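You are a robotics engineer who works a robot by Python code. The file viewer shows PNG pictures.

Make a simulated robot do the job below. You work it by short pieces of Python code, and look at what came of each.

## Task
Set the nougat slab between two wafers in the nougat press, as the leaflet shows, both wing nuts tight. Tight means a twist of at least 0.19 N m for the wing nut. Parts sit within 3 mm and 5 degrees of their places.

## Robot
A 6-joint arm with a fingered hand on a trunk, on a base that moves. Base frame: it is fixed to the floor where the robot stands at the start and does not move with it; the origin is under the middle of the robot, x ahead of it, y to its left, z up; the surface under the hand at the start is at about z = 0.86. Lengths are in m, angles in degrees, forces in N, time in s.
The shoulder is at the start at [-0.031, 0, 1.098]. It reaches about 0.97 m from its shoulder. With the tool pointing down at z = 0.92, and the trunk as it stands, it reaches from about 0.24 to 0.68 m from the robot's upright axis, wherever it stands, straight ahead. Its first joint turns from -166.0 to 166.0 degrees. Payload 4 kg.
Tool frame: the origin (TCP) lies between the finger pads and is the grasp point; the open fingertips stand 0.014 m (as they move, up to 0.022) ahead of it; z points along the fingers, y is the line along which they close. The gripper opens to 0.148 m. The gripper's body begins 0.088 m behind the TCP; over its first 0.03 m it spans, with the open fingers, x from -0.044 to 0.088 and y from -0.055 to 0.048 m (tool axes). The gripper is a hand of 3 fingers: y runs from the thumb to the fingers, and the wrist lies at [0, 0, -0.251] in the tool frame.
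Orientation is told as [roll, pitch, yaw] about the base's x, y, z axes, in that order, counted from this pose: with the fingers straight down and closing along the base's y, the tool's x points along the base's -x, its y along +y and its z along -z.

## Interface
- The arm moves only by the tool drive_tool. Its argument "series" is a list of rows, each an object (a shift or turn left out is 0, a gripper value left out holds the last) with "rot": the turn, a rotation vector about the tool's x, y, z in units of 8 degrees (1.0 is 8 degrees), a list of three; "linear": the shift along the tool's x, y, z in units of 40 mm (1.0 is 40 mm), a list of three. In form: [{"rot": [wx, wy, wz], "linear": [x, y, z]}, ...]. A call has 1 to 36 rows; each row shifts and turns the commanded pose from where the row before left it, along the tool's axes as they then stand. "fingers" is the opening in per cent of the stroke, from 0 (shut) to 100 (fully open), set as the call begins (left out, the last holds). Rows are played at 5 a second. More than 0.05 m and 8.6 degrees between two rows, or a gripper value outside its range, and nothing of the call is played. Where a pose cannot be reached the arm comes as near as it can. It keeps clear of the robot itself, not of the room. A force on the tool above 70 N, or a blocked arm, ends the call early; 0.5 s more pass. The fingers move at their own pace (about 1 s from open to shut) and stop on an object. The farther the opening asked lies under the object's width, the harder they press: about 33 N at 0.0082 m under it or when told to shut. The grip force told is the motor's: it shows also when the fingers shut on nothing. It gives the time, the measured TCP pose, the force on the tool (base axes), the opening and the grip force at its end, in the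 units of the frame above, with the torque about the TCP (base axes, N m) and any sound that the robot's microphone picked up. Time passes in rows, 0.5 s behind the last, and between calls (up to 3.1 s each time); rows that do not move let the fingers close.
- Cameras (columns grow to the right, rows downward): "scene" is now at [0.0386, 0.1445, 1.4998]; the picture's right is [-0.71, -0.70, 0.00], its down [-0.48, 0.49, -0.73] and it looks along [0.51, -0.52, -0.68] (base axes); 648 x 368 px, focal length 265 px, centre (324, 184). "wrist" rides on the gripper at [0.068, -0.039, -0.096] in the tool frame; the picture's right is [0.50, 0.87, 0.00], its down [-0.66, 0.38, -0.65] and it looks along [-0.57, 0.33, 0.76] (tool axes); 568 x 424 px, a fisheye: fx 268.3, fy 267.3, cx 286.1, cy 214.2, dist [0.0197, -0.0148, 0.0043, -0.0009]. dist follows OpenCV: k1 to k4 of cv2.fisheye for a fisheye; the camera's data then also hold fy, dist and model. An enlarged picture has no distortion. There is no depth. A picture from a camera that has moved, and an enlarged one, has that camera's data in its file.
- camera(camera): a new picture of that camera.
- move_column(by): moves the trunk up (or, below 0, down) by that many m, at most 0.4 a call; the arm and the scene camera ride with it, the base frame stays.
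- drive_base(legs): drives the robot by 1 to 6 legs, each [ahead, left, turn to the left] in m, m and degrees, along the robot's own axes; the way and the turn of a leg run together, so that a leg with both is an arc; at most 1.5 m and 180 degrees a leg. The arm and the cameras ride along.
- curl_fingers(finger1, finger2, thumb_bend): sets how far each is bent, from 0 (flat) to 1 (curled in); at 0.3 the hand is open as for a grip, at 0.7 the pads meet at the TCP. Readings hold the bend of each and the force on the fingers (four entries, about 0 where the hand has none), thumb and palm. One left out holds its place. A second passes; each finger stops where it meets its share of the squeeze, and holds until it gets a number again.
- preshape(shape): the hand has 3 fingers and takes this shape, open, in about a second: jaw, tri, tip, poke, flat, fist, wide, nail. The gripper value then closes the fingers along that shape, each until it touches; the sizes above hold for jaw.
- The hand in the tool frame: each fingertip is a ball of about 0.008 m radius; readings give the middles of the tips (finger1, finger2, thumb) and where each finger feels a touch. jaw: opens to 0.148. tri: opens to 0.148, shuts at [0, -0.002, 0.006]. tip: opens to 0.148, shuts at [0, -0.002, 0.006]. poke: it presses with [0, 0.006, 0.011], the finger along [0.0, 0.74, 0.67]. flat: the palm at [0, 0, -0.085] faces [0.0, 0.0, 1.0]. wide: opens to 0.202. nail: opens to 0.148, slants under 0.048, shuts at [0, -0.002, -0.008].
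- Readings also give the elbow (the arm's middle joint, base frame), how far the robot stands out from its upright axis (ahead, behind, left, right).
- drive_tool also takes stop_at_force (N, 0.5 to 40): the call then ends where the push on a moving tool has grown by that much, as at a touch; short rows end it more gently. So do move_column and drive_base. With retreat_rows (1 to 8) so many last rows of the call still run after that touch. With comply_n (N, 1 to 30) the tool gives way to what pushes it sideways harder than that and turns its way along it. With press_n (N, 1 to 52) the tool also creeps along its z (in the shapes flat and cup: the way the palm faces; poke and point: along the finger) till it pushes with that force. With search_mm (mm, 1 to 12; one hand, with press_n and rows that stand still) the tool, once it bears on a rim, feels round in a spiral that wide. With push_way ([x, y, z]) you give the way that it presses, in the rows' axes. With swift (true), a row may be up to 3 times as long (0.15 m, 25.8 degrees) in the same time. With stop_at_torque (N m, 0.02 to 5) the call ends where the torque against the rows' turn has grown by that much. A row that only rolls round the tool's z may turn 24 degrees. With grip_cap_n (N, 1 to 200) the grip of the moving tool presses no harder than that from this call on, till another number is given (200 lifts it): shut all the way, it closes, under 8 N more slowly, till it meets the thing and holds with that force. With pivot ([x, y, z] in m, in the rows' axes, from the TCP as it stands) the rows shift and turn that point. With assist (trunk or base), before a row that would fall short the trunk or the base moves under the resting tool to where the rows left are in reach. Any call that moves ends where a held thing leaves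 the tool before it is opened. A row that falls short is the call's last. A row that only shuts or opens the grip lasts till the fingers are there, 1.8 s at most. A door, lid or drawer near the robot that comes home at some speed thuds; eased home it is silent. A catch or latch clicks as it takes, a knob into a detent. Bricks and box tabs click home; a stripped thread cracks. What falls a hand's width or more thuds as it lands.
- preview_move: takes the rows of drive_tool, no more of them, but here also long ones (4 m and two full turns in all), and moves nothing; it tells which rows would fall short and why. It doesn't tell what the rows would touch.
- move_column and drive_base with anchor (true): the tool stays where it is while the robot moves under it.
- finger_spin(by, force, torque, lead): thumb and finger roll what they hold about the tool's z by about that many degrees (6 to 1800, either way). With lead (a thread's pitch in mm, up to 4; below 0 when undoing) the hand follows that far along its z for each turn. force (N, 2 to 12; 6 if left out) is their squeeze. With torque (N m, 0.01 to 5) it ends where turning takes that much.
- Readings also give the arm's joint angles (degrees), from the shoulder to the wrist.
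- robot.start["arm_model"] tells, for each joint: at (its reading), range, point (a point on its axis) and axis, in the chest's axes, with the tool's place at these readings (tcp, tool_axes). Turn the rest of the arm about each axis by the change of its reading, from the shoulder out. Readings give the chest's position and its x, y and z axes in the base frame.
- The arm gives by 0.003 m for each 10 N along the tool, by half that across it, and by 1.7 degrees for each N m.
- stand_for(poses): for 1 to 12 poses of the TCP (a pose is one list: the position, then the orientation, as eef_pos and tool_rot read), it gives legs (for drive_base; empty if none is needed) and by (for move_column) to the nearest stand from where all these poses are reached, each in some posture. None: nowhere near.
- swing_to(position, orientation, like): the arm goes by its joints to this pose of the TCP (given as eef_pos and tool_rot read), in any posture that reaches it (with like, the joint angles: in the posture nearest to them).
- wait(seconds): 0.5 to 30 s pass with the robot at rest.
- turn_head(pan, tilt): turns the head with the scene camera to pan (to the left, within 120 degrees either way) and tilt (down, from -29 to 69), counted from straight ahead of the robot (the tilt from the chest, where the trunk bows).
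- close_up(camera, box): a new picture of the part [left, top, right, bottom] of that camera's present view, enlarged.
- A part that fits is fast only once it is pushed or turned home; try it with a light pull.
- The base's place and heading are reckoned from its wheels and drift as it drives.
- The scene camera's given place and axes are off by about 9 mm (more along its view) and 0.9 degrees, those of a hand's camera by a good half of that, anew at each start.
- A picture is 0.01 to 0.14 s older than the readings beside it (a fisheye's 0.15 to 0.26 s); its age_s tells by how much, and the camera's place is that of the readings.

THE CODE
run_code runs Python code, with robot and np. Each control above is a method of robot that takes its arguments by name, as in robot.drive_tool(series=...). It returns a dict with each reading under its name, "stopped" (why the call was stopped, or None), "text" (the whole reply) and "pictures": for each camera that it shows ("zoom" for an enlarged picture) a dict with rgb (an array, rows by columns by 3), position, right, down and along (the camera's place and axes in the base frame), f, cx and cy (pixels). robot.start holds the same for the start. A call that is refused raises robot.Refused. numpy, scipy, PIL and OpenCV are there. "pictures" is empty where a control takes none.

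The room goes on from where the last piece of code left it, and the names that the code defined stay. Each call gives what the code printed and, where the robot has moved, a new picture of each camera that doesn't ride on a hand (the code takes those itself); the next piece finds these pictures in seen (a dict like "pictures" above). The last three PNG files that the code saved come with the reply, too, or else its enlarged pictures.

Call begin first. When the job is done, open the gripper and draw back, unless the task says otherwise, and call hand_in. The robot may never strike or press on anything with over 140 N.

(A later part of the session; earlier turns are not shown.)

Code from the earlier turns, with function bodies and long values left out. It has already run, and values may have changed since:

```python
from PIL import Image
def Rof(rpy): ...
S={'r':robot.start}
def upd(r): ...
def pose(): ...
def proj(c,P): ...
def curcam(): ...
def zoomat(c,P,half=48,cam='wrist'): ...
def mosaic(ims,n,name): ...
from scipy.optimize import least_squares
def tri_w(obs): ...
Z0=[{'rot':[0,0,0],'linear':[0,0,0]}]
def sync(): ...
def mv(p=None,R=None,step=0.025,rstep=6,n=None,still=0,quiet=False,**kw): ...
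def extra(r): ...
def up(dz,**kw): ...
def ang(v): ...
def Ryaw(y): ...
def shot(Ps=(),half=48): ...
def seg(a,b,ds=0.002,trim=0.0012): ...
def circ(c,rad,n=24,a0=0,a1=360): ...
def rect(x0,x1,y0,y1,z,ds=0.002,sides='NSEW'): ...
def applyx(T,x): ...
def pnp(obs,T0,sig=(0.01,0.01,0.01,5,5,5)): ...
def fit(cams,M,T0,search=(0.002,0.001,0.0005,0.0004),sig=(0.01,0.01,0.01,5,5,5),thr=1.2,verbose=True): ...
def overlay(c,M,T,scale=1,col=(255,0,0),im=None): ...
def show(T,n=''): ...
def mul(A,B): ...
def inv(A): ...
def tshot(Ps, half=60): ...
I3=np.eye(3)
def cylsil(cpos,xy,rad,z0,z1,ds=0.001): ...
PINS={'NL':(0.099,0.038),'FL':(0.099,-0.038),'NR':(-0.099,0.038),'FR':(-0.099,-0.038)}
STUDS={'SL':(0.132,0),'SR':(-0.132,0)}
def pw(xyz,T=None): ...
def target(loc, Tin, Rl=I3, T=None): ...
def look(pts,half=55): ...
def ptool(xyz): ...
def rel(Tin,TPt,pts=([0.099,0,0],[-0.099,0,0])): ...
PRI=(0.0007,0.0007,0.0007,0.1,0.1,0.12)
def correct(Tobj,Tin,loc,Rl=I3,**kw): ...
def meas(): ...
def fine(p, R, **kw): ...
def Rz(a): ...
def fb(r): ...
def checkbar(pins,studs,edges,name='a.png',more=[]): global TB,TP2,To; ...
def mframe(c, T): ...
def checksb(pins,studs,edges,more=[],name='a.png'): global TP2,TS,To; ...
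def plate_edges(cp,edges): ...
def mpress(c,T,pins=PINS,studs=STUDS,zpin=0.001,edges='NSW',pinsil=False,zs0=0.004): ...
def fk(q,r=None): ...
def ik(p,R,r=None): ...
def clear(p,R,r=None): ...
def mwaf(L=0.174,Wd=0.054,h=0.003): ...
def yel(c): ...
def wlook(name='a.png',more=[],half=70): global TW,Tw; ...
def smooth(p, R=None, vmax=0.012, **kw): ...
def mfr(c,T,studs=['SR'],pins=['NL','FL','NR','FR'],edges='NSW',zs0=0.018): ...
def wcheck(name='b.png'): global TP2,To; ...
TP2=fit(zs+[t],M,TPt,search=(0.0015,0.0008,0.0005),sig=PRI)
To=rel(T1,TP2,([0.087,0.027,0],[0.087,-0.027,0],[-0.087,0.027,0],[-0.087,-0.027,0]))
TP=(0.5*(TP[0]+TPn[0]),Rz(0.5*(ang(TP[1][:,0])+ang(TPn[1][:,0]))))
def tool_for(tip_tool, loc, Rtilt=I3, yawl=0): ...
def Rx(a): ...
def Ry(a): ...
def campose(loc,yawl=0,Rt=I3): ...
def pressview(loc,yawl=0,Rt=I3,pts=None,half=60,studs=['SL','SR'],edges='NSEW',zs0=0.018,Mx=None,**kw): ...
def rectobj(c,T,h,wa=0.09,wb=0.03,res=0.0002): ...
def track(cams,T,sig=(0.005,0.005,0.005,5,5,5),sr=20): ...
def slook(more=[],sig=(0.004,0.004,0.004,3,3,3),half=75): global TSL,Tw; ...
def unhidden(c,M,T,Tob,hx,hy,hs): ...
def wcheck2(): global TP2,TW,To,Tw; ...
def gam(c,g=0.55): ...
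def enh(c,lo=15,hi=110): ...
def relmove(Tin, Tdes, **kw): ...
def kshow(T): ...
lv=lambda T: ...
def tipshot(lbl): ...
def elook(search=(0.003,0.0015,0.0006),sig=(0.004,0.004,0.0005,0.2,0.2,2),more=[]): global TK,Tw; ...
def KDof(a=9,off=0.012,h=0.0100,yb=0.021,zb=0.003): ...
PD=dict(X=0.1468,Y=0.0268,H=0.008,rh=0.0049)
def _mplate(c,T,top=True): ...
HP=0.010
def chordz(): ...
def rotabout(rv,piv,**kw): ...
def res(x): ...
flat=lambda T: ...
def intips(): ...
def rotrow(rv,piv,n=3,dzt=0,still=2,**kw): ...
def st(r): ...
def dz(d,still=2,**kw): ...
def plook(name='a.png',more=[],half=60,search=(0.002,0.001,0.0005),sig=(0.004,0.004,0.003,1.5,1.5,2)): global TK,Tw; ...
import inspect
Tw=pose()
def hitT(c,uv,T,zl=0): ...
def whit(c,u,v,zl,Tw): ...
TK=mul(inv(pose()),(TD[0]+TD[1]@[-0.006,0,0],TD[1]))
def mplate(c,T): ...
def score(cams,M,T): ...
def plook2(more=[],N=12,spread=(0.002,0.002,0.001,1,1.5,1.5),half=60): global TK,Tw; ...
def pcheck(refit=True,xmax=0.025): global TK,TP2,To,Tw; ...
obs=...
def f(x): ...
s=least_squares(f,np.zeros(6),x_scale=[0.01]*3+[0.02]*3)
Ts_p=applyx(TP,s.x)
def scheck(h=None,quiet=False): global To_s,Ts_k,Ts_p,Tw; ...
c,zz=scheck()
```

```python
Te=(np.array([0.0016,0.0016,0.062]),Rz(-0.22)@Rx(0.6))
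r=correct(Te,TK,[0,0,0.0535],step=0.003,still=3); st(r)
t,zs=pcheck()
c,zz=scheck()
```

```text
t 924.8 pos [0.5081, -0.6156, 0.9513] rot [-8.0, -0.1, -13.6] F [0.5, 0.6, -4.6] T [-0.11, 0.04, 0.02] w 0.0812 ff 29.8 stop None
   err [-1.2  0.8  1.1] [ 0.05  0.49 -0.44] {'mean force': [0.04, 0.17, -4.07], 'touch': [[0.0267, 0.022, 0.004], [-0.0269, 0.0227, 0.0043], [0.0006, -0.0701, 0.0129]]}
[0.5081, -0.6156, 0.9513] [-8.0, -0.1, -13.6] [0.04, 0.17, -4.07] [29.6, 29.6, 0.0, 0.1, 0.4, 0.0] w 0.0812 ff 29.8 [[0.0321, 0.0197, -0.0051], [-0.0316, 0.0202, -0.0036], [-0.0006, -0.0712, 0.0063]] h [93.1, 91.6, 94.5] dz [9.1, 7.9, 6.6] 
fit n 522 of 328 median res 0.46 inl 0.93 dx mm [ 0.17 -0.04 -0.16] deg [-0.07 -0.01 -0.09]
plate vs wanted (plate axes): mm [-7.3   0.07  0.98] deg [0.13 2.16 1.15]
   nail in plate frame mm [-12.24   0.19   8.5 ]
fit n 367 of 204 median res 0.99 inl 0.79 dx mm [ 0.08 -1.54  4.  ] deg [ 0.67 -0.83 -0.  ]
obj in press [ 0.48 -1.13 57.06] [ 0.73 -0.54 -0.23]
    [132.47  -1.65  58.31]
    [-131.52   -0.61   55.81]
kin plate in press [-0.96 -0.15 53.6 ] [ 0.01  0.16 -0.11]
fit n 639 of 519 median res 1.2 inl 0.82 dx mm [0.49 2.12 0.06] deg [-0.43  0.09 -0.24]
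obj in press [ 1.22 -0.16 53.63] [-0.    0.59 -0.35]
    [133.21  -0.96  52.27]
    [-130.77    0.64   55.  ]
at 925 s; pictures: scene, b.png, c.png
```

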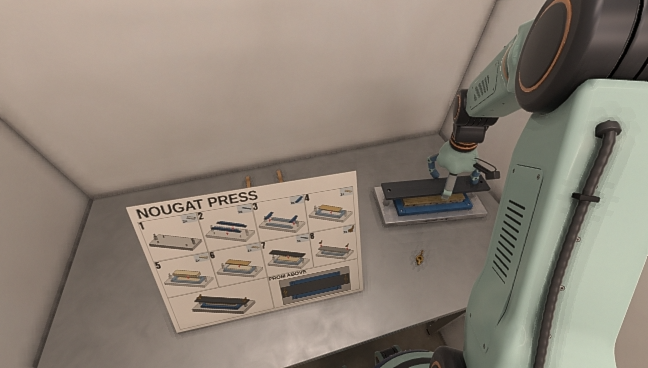

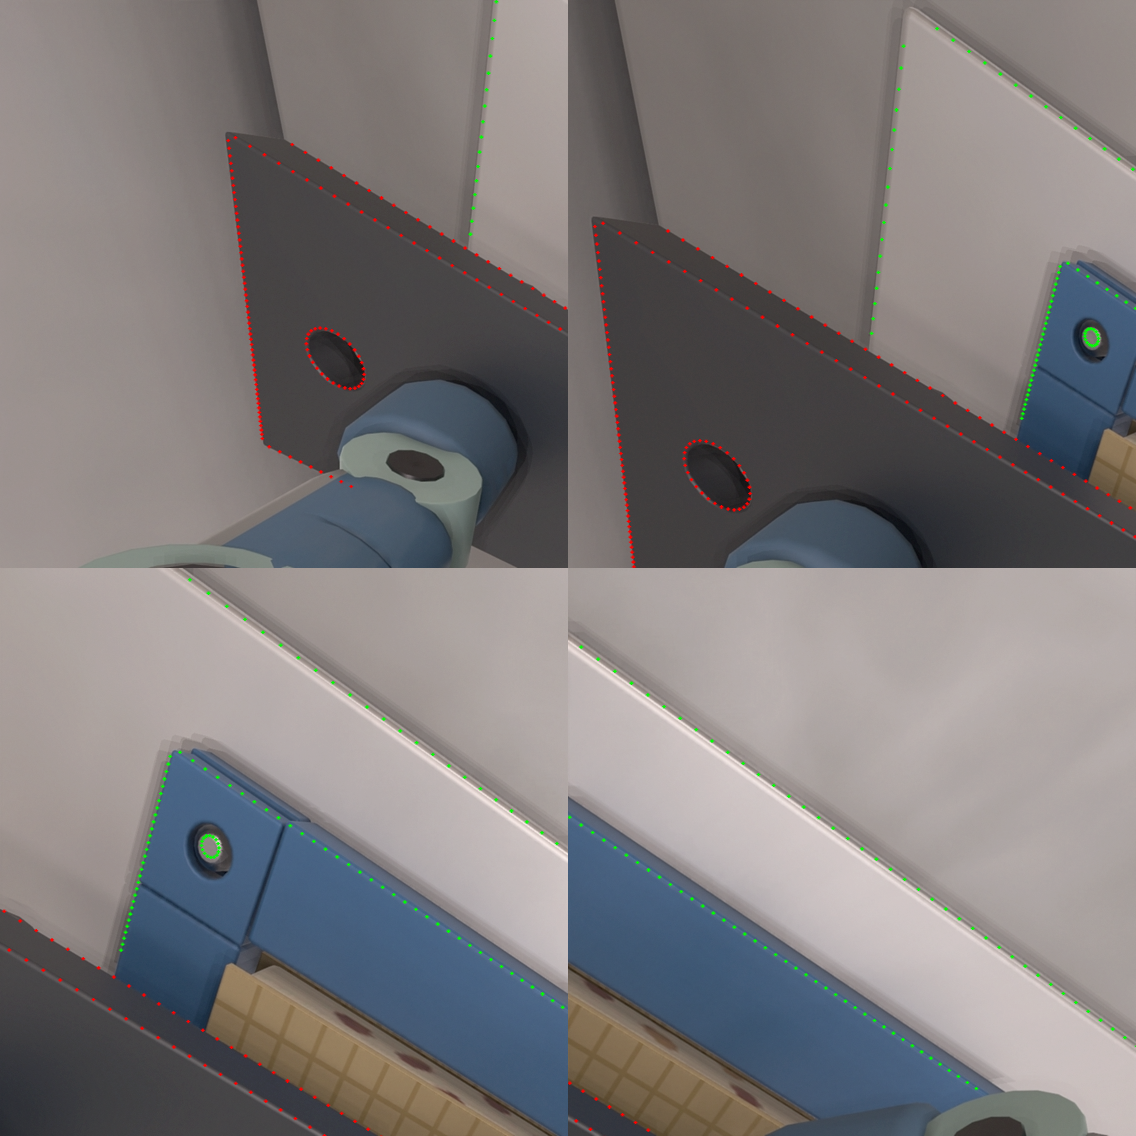

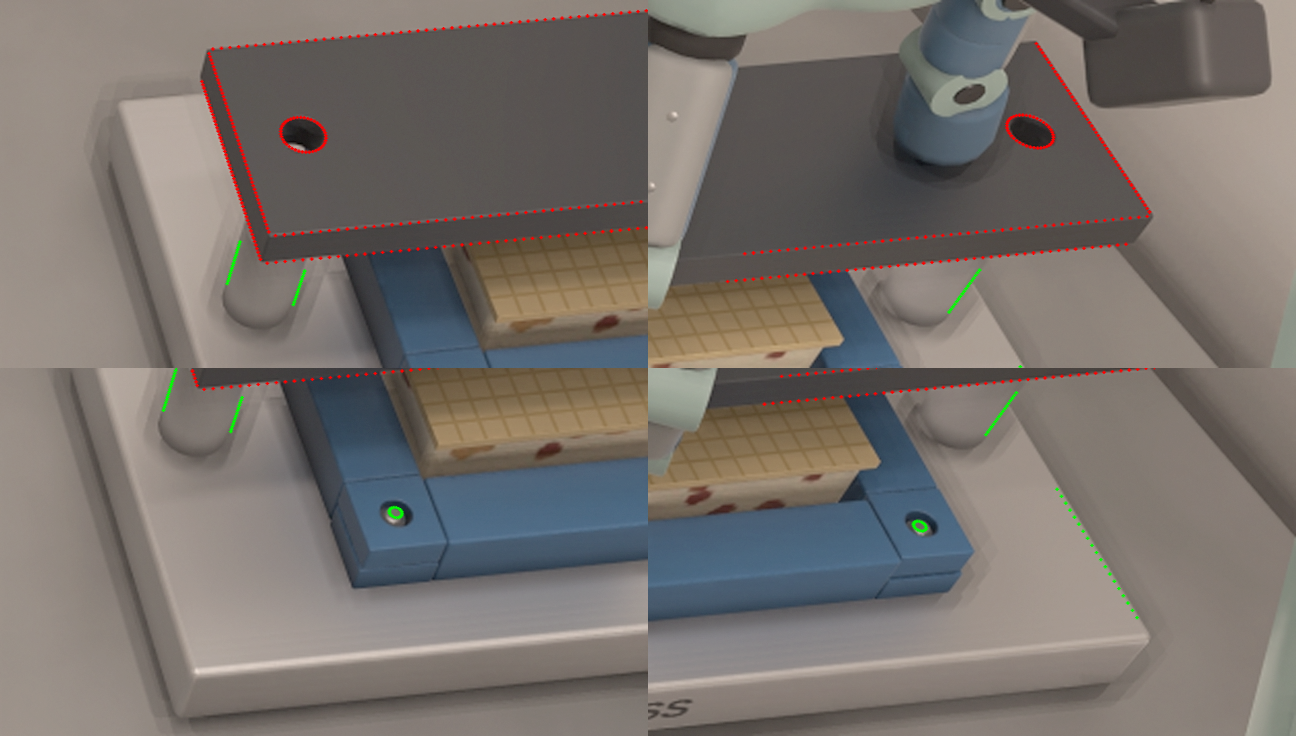

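```python
Te=(np.array([0.0004,-0.0004,0.0535]),Rz(-0.22))
r=correct(Te,TK,[0,0,0.0515],step=0.002,still=3,quiet=True); st(r)
for i in range(4):
    r=dz(-0.002,still=3); print('   T',r['torque'],'plate z',round(mul(inv(TP),mul(pose(),TK))[0][2]*1000,1))
    if r['mean force'][2]>-2.5 or r['finger forces'][4]>1.5: break
t,zs=pcheck()
c,zz=scheck()
```

```text
[0.507, -0.615, 0.9495] [-7.7, -0.3, -13.0] [-0.1, 0.15, -3.96] [29.6, 29.6, 0.0, 0.0, 0.6, 0.0] w 0.0812 ff 30.0 [[0.0321, 0.0197, -0.0051], [-0.0316, 0.0202, -0.0036], [-0.0006, -0.0712, 0.0063]] h [91.2, 90.0, 92.3] dz [8.8, 7.5, 6.3] 
[0.508, -0.6162, 0.9458] [-7.7, -0.3, -13.1] [-0.15, 0.13, -4.61] [29.5, 29.6, 0.0, 0.1, 0.5, 0.1] w 0.0812 ff 29.9 [[0.0321, 0.0197, -0.0051], [-0.0316, 0.0202, -0.0036], [-0.0006, -0.0712, 0.0063]] h [87.5, 86.3, 88.6] dz [8.7, 8.1, 6.9] 
   T [-0.11, 0.04, -0.02] plate z 48.3
[0.508, -0.6153, 0.9432] [-7.7, -0.3, -13.1] [0.3, -0.24, -4.18] [29.5, 29.6, 0.0, 0.0, 0.4, 0.0] w 0.0812 ff 30.0 [[0.0321, 0.0197, -0.0051], [-0.0316, 0.0202, -0.0036], [-0.0006, -0.0712, 0.0063]] h [84.9, 83.7, 86.0] dz [8.0, 7.0, 6.6] 
   T [-0.14, 0.02, -0.06] plate z 45.7
[0.5083, -0.616, 0.9414] [-7.7, -0.3, -13.1] [0.1, -0.03, -4.11] [29.6, 29.6, 0.0, 0.0, 0.5, 0.1] w 0.0812 ff 30.2 [[0.0321, 0.0197, -0.0051], [-0.0316, 0.0202, -0.0036], [-0.0006, -0.0712, 0.0063]] h [83.1, 81.9, 84.2] dz [9.0, 7.0, 7.1] 
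   T [-0.15, 0.03, 0.02] plate z 43.9
[0.5073, -0.6154, 0.9403] [-7.7, -0.3, -13.1] [-0.02, 0.22, -4.32] [29.6, 29.6, 0.1, 0.0, 0.5, 0.0] w 0.0812 ff 29.8 [[0.0321, 0.0197, -0.0051], [-0.0316, 0.0202, -0.0036], [-0.0006, -0.0712, 0.0063]] h [82.0, 80.8, 83.1] dz [9.3, 8.2, 6.3] 
   T [-0.17, 0.03, 0.01] plate z 42.8
fit n 518 of 328 median res 0.48 inl 0.93 dx mm [-0.06 -0.01  0.09] deg [ 0.02 -0.02  0.02]
plate vs wanted (plate axes): mm [-7.33  0.01  0.9 ] deg [0.11 2.18 1.13]
   nail in plate frame mm [-12.22   0.24   8.58]
fit n 360 of 199 median res 1.26 inl 0.65 dx mm [ 0.46 -0.55  3.37] deg [ 0.53 -0.59  0.17]
obj in press [-0.48 -0.25 46.06] [ 0.36 -0.66  0.5 ]
    [131.51   0.9   47.58]
    [-132.46   -1.41   44.55]
kin plate in press [-0.87  0.85 42.69] [-0.21 -0.12  0.38]
fit n 789 of 519 median res 1.13 inl 0.75 dx mm [1.19 0.52 0.06] deg [-0.44  0.07 -0.22]
obj in press [-0.1  -0.2  42.74] [-0.24  0.33  0.15]
    [131.9    0.15  41.99]
    [-132.1    -0.55   43.49]
at 930 s; pictures: scene, b.png, c.png
```

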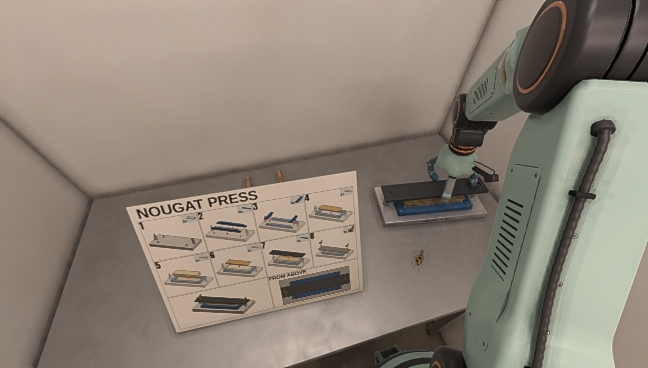

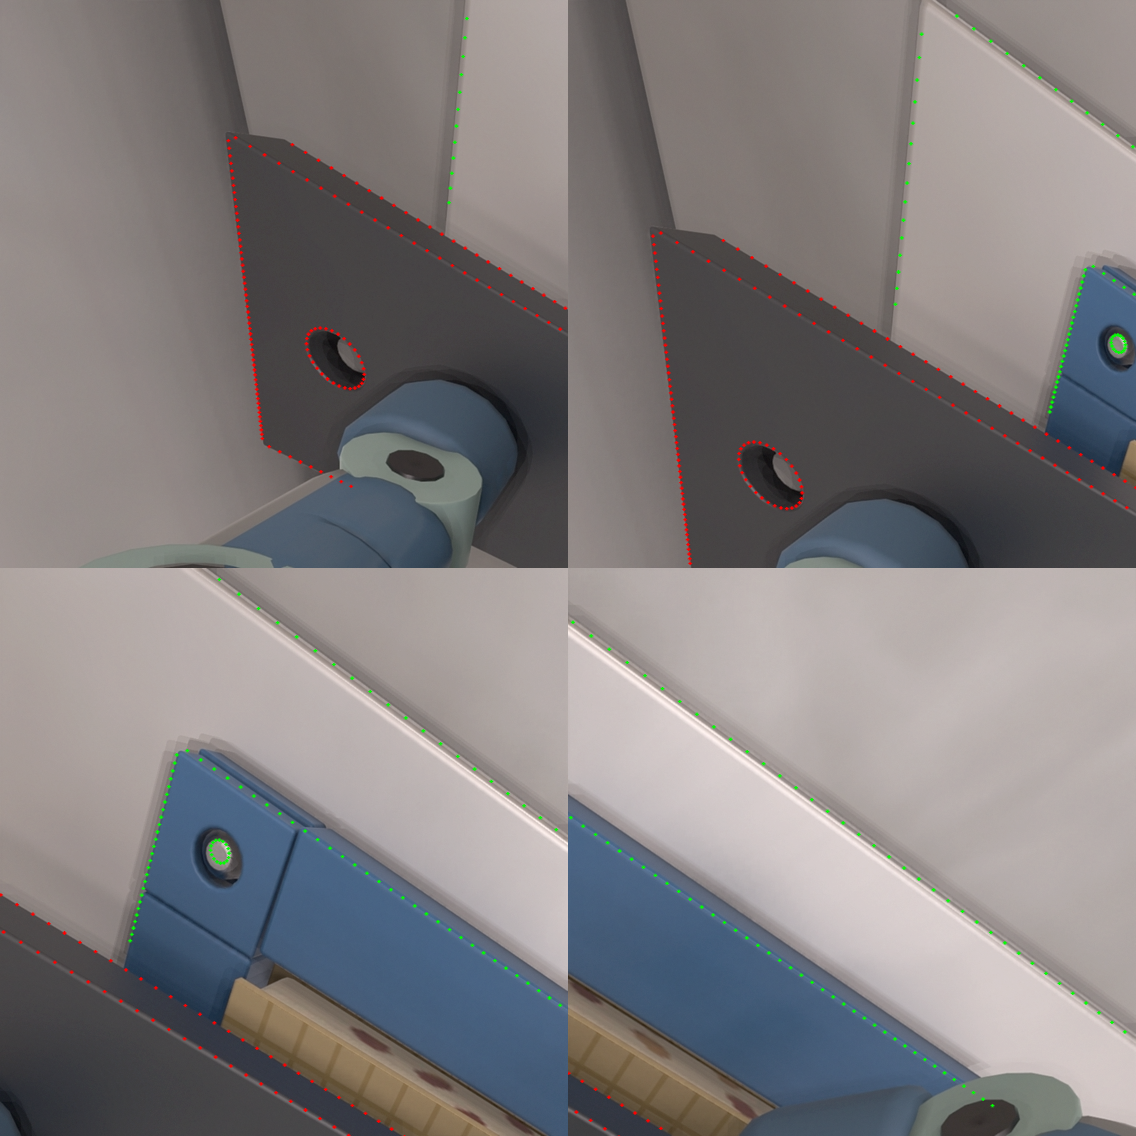

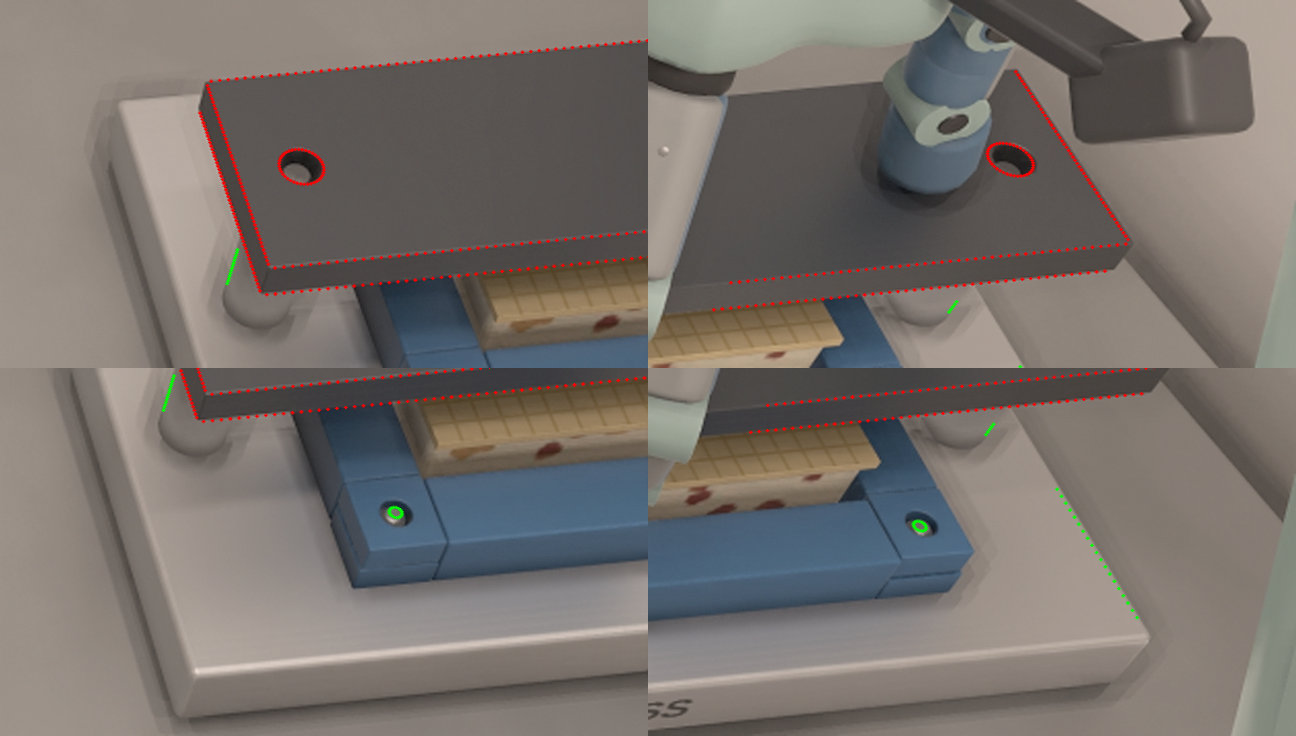

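```python
for d in [-0.003,-0.003,-0.002,-0.002,-0.0015,-0.0015,-0.001,-0.001,-0.001,-0.001]:
    r=dz(d,still=3); print('   T',r['torque'],'plate z',round(mul(inv(TP),mul(pose(),TK))[0][2]*1000,1))
    if r['mean force'][2]>-0.7 or r['finger forces'][4]>2: break
t,zs=pcheck()
c,zz=scheck()
```

```text
[0.5068, -0.6159, 0.9385] [-7.7, -0.3, -13.1] [0.16, 0.21, -4.03] [29.5, 29.5, 0.0, 0.0, 0.5, 0.1] w 0.0812 ff 29.7 [[0.0321, 0.0197, -0.0051], [-0.0316, 0.0202, -0.0036], [-0.0006, -0.0712, 0.0063]] h [80.2, 79.0, 81.3] dz [9.6, 7.6, 6.4] 
   T [-0.14, 0.02, -0.01] plate z 40.9
[0.5075, -0.6165, 0.9351] [-7.7, -0.3, -13.1] [0.21, -0.01, -4.37] [29.6, 29.6, 0.1, 0.1, 0.4, 0.0] w 0.0812 ff 29.8 [[0.0321, 0.0197, -0.0051], [-0.0316, 0.0202, -0.0036], [-0.0006, -0.0712, 0.0063]] h [76.8, 75.6, 77.9] dz [9.2, 7.5, 7.2] 
   T [-0.11, 0.0, -0.02] plate z 37.5
[0.5075, -0.6155, 0.9322] [-7.7, -0.3, -13.1] [0.12, 0.08, -3.96] [29.7, 29.5, 0.0, 0.0, 0.5, 0.1] w 0.0812 ff 29.9 [[0.0321, 0.0197, -0.0051], [-0.0316, 0.0202, -0.0036], [-0.0006, -0.0712, 0.0063]] h [73.9, 72.7, 75.0] dz [9.0, 7.4, 7.5] 
   T [-0.14, -0.02, 0.01] plate z 34.6
[0.5074, -0.6171, 0.9299] [-7.7, -0.3, -13.1] [0.31, -0.18, -4.32] [29.6, 29.5, 0.0, 0.0, 0.5, 0.0] w 0.0812 ff 30.1 [[0.0321, 0.0197, -0.0051], [-0.0316, 0.0202, -0.0036], [-0.0006, -0.0712, 0.0063]] h [71.6, 70.4, 72.7] dz [9.4, 7.1, 6.7] 
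   T [-0.14, 0.03, -0.03] plate z 32.3
[0.5073, -0.6159, 0.9294] [-7.7, -0.3, -13.1] [0.2, 0.27, -4.3] [29.6, 29.5, 0.0, 0.1, 0.5, 0.0] w 0.0812 ff 29.7 [[0.0321, 0.0197, -0.0051], [-0.0316, 0.0202, -0.0036], [-0.0006, -0.0712, 0.0063]] h [71.1, 69.9, 72.2] dz [9.2, 7.1, 6.8] 
   T [-0.14, 0.02, 0.02] plate z 31.8
[0.506, -0.6156, 0.9286] [-7.7, -0.3, -13.1] [0.09, -0.14, -4.25] [29.6, 29.7, 0.0, 0.1, 0.4, 0.0] w 0.0812 ff 29.8 [[0.0321, 0.0197, -0.0051], [-0.0316, 0.0202, -0.0036], [-0.0006, -0.0712, 0.0063]] h [70.3, 69.1, 71.4] dz [8.7, 7.4, 7.1] 
   T [-0.12, 0.03, -0.01] plate z 31.0
[0.5084, -0.6165, 0.9268] [-7.7, -0.3, -13.0] [-0.21, -0.41, -4.17] [29.6, 29.6, 0.0, 0.1, 0.3, 0.0] w 0.0812 ff 29.6 [[0.0321, 0.0197, -0.0051], [-0.0316, 0.0202, -0.0036], [-0.0006, -0.0712, 0.0063]] h [68.5, 67.3, 69.6] dz [9.7, 7.4, 8.0] 
   T [-0.12, 0.02, 0.01] plate z 29.2
[0.5084, -0.6165, 0.9266] [-7.5, -0.3, -13.0] [-0.27, 0.1, -0.91] [30.1, 29.8, 0.1, 0.0, 0.5, 0.0] w 0.0812 ff 30.3 [[0.0321, 0.0197, -0.0051], [-0.0316, 0.0202, -0.0036], [-0.0006, -0.0712, 0.0063]] h [68.4, 67.2, 69.2] dz [8.7, 7.3, 6.2] 
   T [-0.07, -0.03, 0.03] plate z 29.1
[0.5084, -0.6164, 0.9265] [-7.5, -0.3, -12.9] [-0.14, -0.05, 2.38] [30.3, 30.3, 0.0, 0.1, 0.9, 0.1] w 0.0812 ff 31.1 [[0.0321, 0.0197, -0.0051], [-0.0319, 0.0204, -0.0045], [-0.0006, -0.0712, 0.0063]] h [68.3, 68.0, 69.1] dz [8.0, 8.4, 6.3] 
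   T [-0.03, -0.05, 0.0] plate z 29.0
fit n 502 of 328 median res 0.56 inl 0.95 dx mm [ 0.07 -0.05 -0.1 ] deg [ 0.07 -0.1  -0.03]
plate vs wanted (plate axes): mm [-7.36  0.08  1.01] deg [0.01 2.25 1.17]
   nail in plate frame mm [-12.2    0.16   8.46]
fit n 465 of 242 median res 0.84 inl 0.79 dx mm [-0.52 -0.04  1.23] deg [ 0.31 -0.77 -0.13]
obj in press [-1.51  0.11 29.97] [ 0.38 -0.54  0.28]
    [130.48   0.75  31.23]
    [-133.5    -0.53   28.72]
kin plate in press [-1.6  -0.25 29.11] [-0.31 -0.24  0.62]
fit n 864 of 519 median res 1.18 inl 0.76 dx mm [-0.36  1.26  0.06] deg [-0.44  0.06 -0.4 ]
obj in press [-0.45  0.37 29.15] [-0.35  0.2   0.21]
    [131.55   0.87  28.69]
    [-1.3245e+02 -1.2000e-01  2.9600e+01]
at 938 s; pictures: scene, b.png, c.png
```

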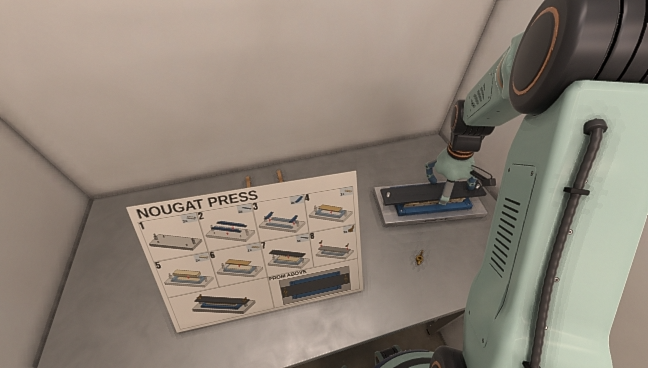

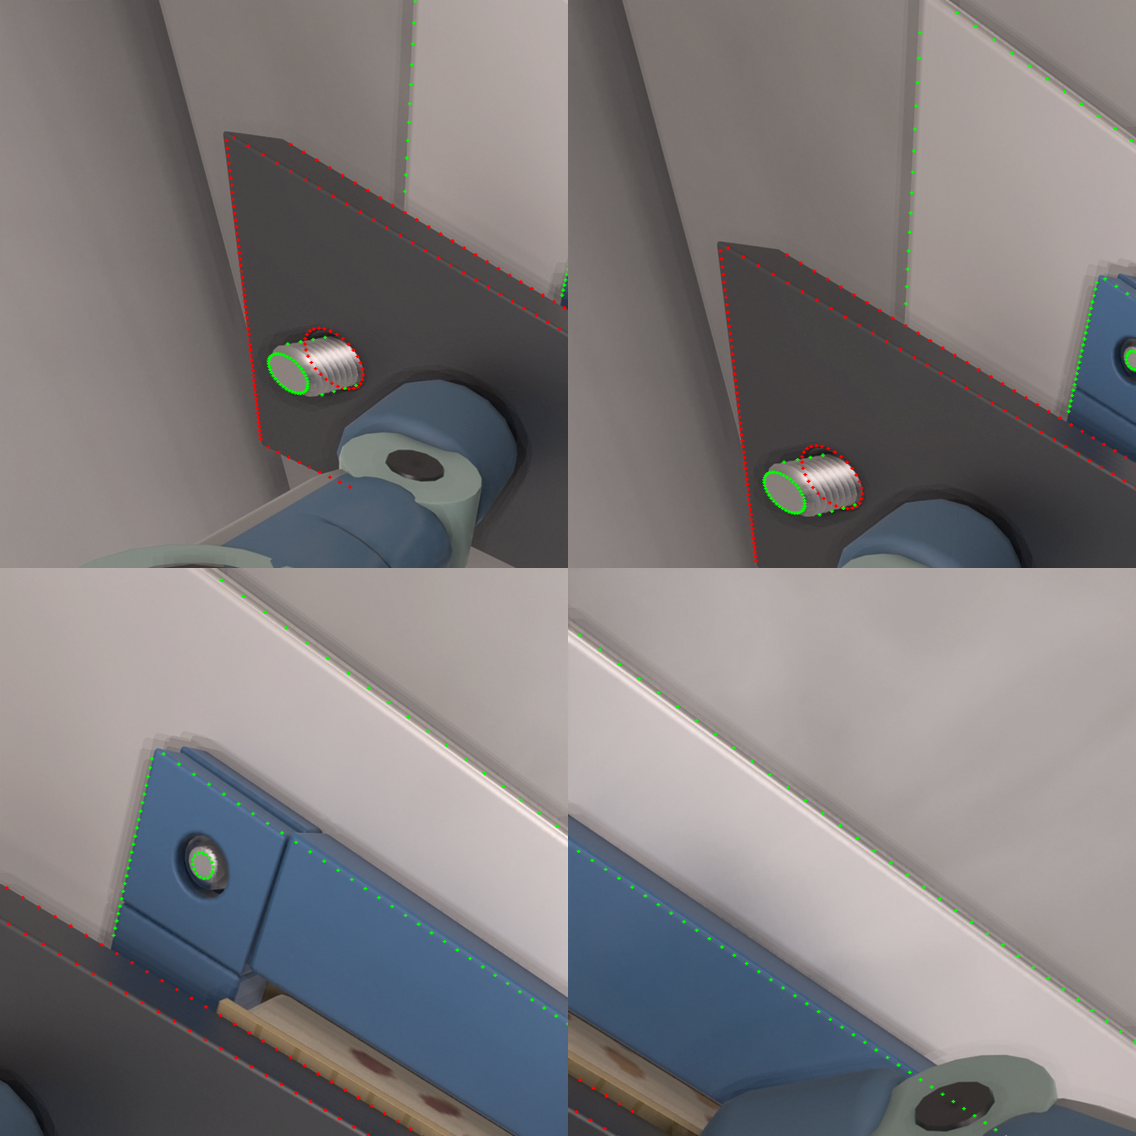

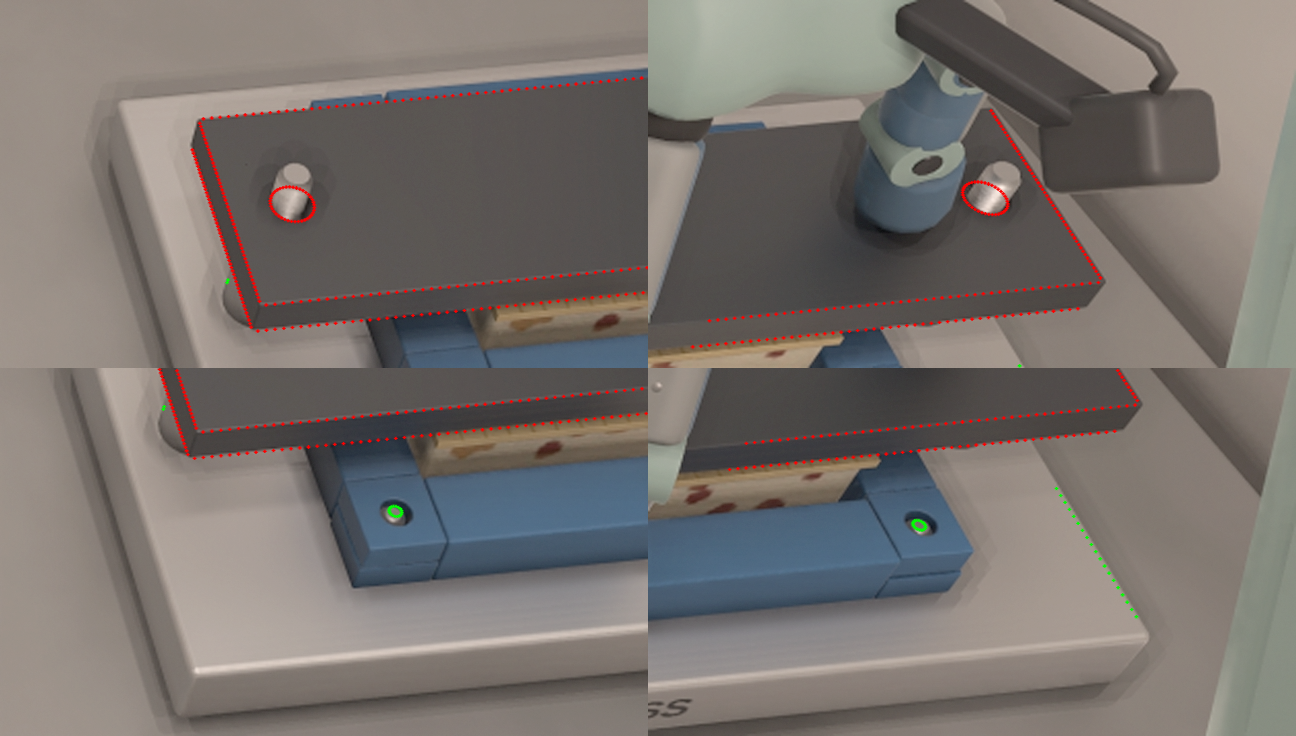

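```python
r=dz(0.0007,still=2)
r=upd(robot.drive_tool(series=Z0*5,grip_cap_n=2)); st(r)
r=upd(robot.wait(seconds=1.5)); st(r)
```

```text
[0.5084, -0.6164, 0.9265] [-7.6, -0.3, -13.0] [-0.18, -0.06, -0.06] [30.0, 30.1, 0.0, 0.1, 0.5, 0.0] w 0.0812 ff 30.4 [[0.0321, 0.0197, -0.0051], [-0.0319, 0.0199, -0.0038], [-0.0006, -0.0712, 0.0063]] h [68.3, 67.3, 69.2] dz [9.1, 7.0, 6.6] 
[0.5085, -0.6164, 0.9267] [-7.5, -0.3, -12.9] [0.34, 0.18, 0.63] [11.3, 11.4, 0.0, 0.0, 0.4, 0.0] w 0.0833 ff 11.1 [[0.0317, 0.0191, -0.0038], [-0.0319, 0.0199, -0.0038], [0.0001, -0.073, 0.0061]] h [67.3, 67.5, 69.7] dz [7.3, 8.0, None] 
[0.5085, -0.6164, 0.9267] [-7.5, -0.3, -12.9] [0.55, 0.02, 0.67] [11.2, 11.6, 0.0, 0.0, 0.2, 0.1] w 0.0833 ff 11.8 [[0.0317, 0.0191, -0.0038], [-0.0319, 0.0199, -0.0038], [0.0001, -0.073, 0.0061]] h [67.3, 67.5, 69.7] dz [7.7, 7.9, None]
at 941 s; pictures: scene
```

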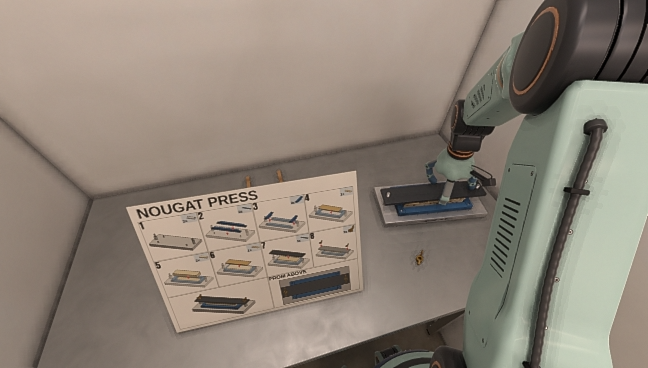

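```python
r=dz(0.0007,still=2)
r=upd(robot.curl_fingers(finger1=0.35,finger2=0.35)); st(r); print(r.get('sound'))
r=upd(robot.wait(seconds=0.5)); st(r)
sync(); up(0.06,step=0.01,still=2); st(S['r'])
r=upd(robot.drive_tool(series=Z0*2,grip_cap_n=200))
c=robot.camera(camera='scene')['pictures']['scene']
zz=[gam(zoomat(c,pw(q,Ts_p),40,'scene'),0.7) for q in [[0.08,0.01,0.025],[-0.08,0.01,0.025]]]
mosaic([z['rgb'] for z in zz],2,'c.png')
t=curcam(); Image.fromarray(gam(t,0.8)['rgb']).resize((1136,848)).save('a.png')
```

```text
[0.5084, -0.6164, 0.9269] [-7.6, -0.3, -12.9] [-0.02, -0.49, -1.84] [6.5, 6.4, 0.1, 0.1, 0.0, 0.1] w 0.0854 ff 6.6 [[0.0317, 0.0191, -0.0038], [-0.0319, 0.0199, -0.0038], [0.0004, -0.0751, 0.0057]] h [67.5, 67.7, 70.7] dz [7.4, 7.9, None] 
[0.5086, -0.6167, 0.9263] [-7.9, -0.3, -13.1] [0.07, 0.34, -0.47] [0.0, 0.0, 0.0, 0.0, 0.0, 0.0] w 0.0893 ff 0.1 [[0.0364, 0.0205, -0.003], [-0.0362, 0.0214, -0.0025], [0.0003, -0.0756, 0.0053]] h [65.8, 65.5, 70.9] dz [None, None, None] 
None
[0.5086, -0.6166, 0.9263] [-7.9, -0.3, -13.1] [0.33, -0.19, 0.47] [0.0, 0.0, 0.0, 0.0, 0.1, 0.1] w 0.0901 ff 0.1 [[0.0369, 0.0217, -0.0033], [-0.0369, 0.0206, -0.0029], [0.0003, -0.0756, 0.0053]] h [65.9, 66.0, 70.9] dz [None, None, None] 
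t 945.1 pos [0.5079, -0.6152, 0.9862] rot [-7.9, -0.3, -13.1] F [0.6, 0.4, 0.5] T [-0.03, -0.02, -0.04] w 0.0916 ff 0.1 stop None
   err [-0.7  1.4 -0.1] [0. 0. 0.] {'mean force': [-0.23, 0.14, -0.27]}
[0.5079, -0.6152, 0.9862] [-7.9, -0.3, -13.1] [-0.23, 0.14, -0.27] [0.1, 0.0, 0.1, 0.0, 0.0, 0.0] w 0.0916 ff 0.1 [[0.0387, 0.0235, -0.0017], [-0.0369, 0.0206, -0.0029], [0.0003, -0.0756, 0.0053]] h [124.0, 125.9, 130.8] dz [None, None, None]
at 946 s; pictures: scene, c.png, a.png
```

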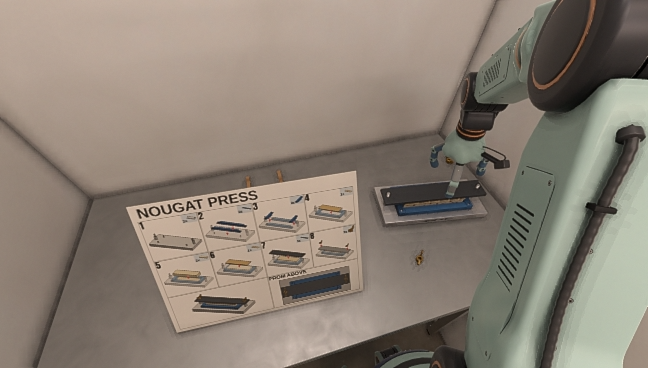

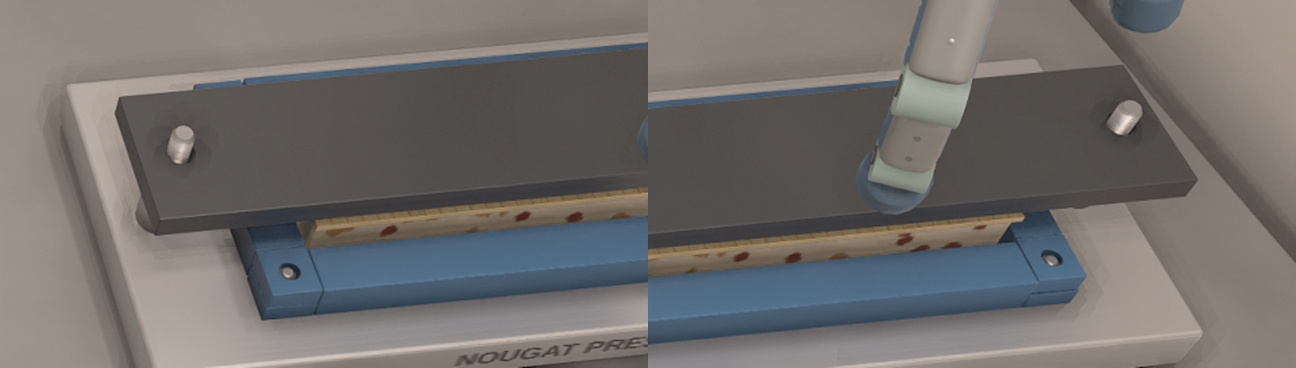

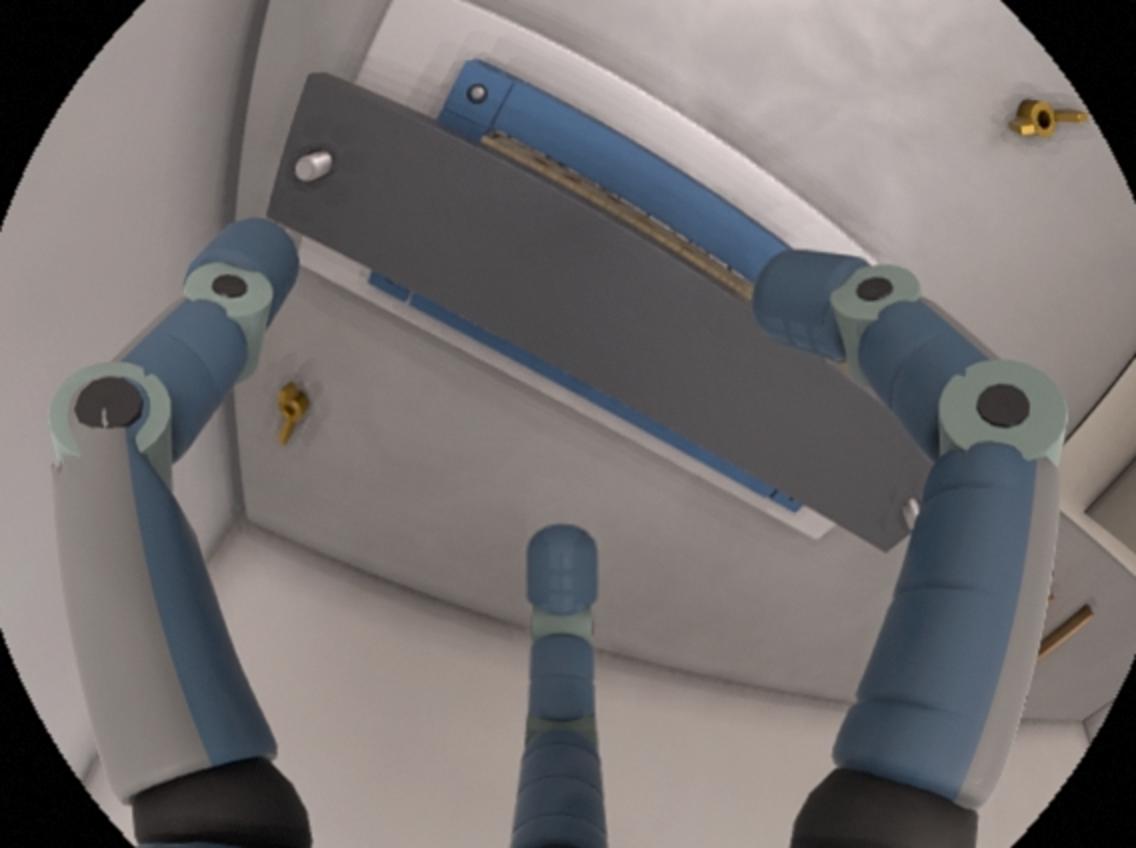

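```python
r=upd(robot.preshape(shape='nail')); st(r)
r=upd(robot.drive_tool(series=Z0*4,fingers=60)); sync()
print(clear([0.385,-0.467,0.93],Rof([0,0,-15])))
mv([0.385,-0.467,0.99],[0,0,-15],still=1)
mv([0.385,-0.467,0.925],[0,0,-15],still=2)
t,zs,Tw=look([mul(inv(pose()),(np.array([0.373,-0.467,0.868]),I3))[0]],50)
Image.fromarray(gam(t,0.8)['rgb']).resize((1136,848)).save('a.png'); Image.fromarray(zs[0]['rgb']).resize((1136,1136),Image.LANCZOS).save('b.png')
V1=(zs[0],Tw)
```

```text
[0.5079, -0.6151, 0.9861] [-7.9, -0.3, -13.1] None [0.0, 0.0, 0.0, 0.0, 0.1, 0.1] w 0.1476 ff 0.1 [[0.0711, 0.0409, 0.0066], [-0.0705, 0.0402, 0.0059], [-0.0003, -0.0821, 0.0061]] h [113.1, 114.6, 130.8] dz [None, None, None] 
{'q': array([  31.,    8.,    0.,  138.,    9.,   27., -113.]), 'cost': np.float64(0.0), 'fore': np.float64(0.197), 'upper': np.float64(0.362), 'hand': np.float64(0.192), 'elbow': array([ 0.232, -0.354,  1.472])}
t 951.6 pos [0.3853, -0.4696, 0.9886] rot [-0.2, 0.0, -15.0] F [0.1, 0.7, 0.7] T [0.03, 0.01, -0.01] w 0.0885 ff 0.0 stop None
   err [ 0.3 -2.6 -1.4] [-0.19  0.05  0.  ] {}
t 952.9 pos [0.3853, -0.4692, 0.9242] rot [-0.2, 0.0, -14.9] F [-0.8, 1.6, 0.3] T [-0.03, 0.02, 0.0] w 0.0886 ff 0.0 stop None
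   err [ 0.3 -2.2 -0.8] [-0.19  0.05  0.1 ] {'mean force': [0.36, 0.05, -0.26]}
at 953 s; pictures: scene, a.png, b.png
```

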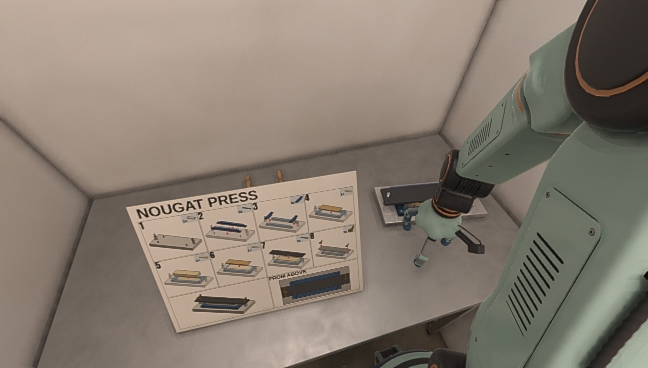

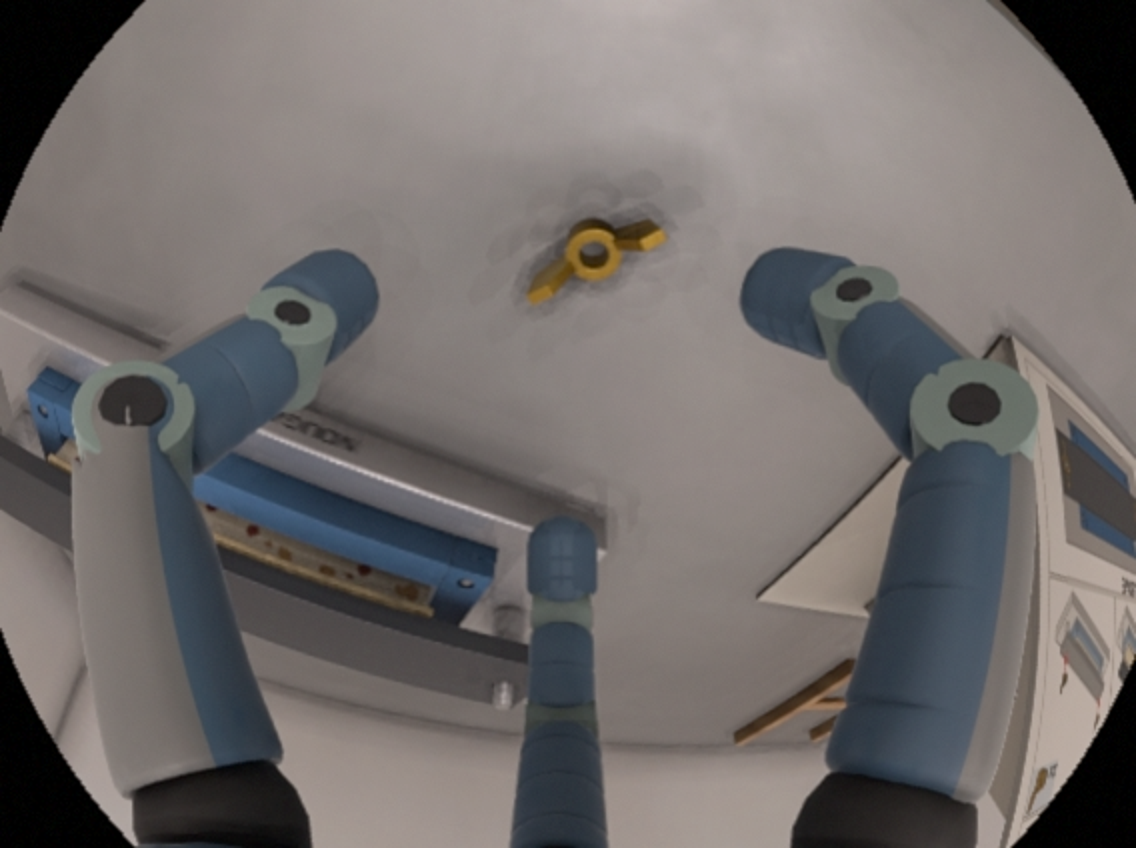

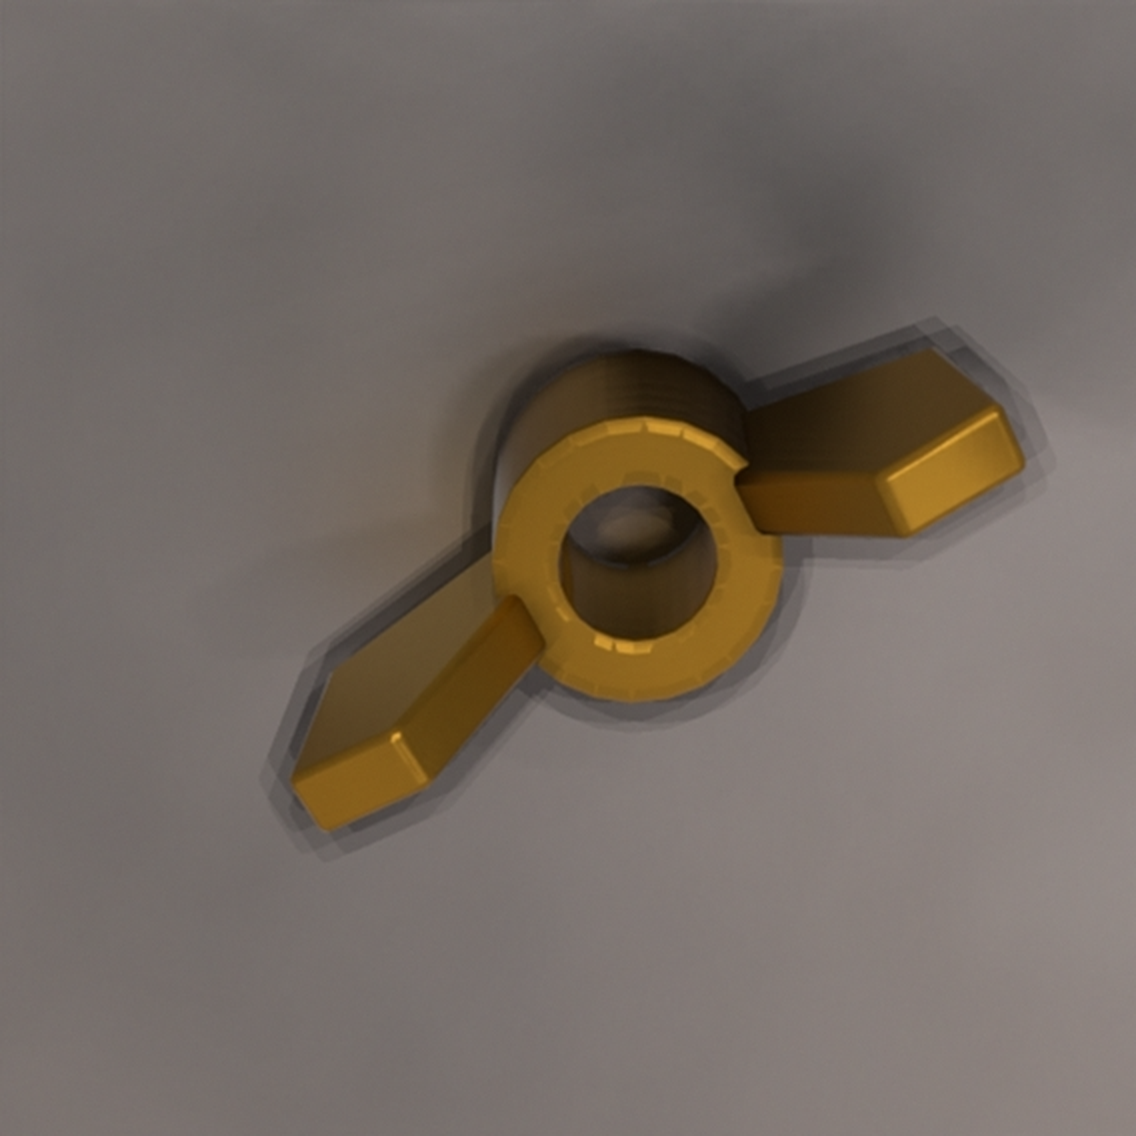

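```python
z1,T1=V1
a=whit(z1,310/2,803/2,0.881,T1); b=whit(z1,1012/2,437/2,0.881,T1); h=whit(z1,638/2,561/2,0.871,T1)
print(a,b,h,np.linalg.norm(a-b),np.degrees(np.arctan2(*(b-a)[1::-1])))
N1=np.r_[h[:2],0.8608]
mv([0.340,-0.505,0.905],[0,0,15],still=2)
t,zs,Tw=look([mul(inv(pose()),(N1+[0,0,0.01],I3))[0]],50)
Image.fromarray(gam(t,0.8)['rgb']).resize((1136,848)).save('a.png'); Image.fromarray(zs[0]['rgb']).resize((1136,1136),Image.LANCZOS).save('b.png')
V2=(zs[0],Tw)
```

```text
[ 0.38226462 -0.47883289  0.881     ] [ 0.35398228 -0.44952974  0.881     ] [ 0.36853745 -0.46409556  0.871     ] 0.04072548671052196 133.9844255641351
t 954.4 pos [0.3406, -0.5052, 0.9029] rot [-0.2, -0.1, 15.3] F [0.1, 0.3, -0.1] T [0.0, 0.0, 0.02] w 0.0886 ff 0.0 stop None
   err [ 0.6 -0.2 -2.1] [-0.17 -0.15  0.3 ] {'mean force': [-0.21, -0.41, -0.46]}
at 954 s; pictures: scene, a.png, b.png
```

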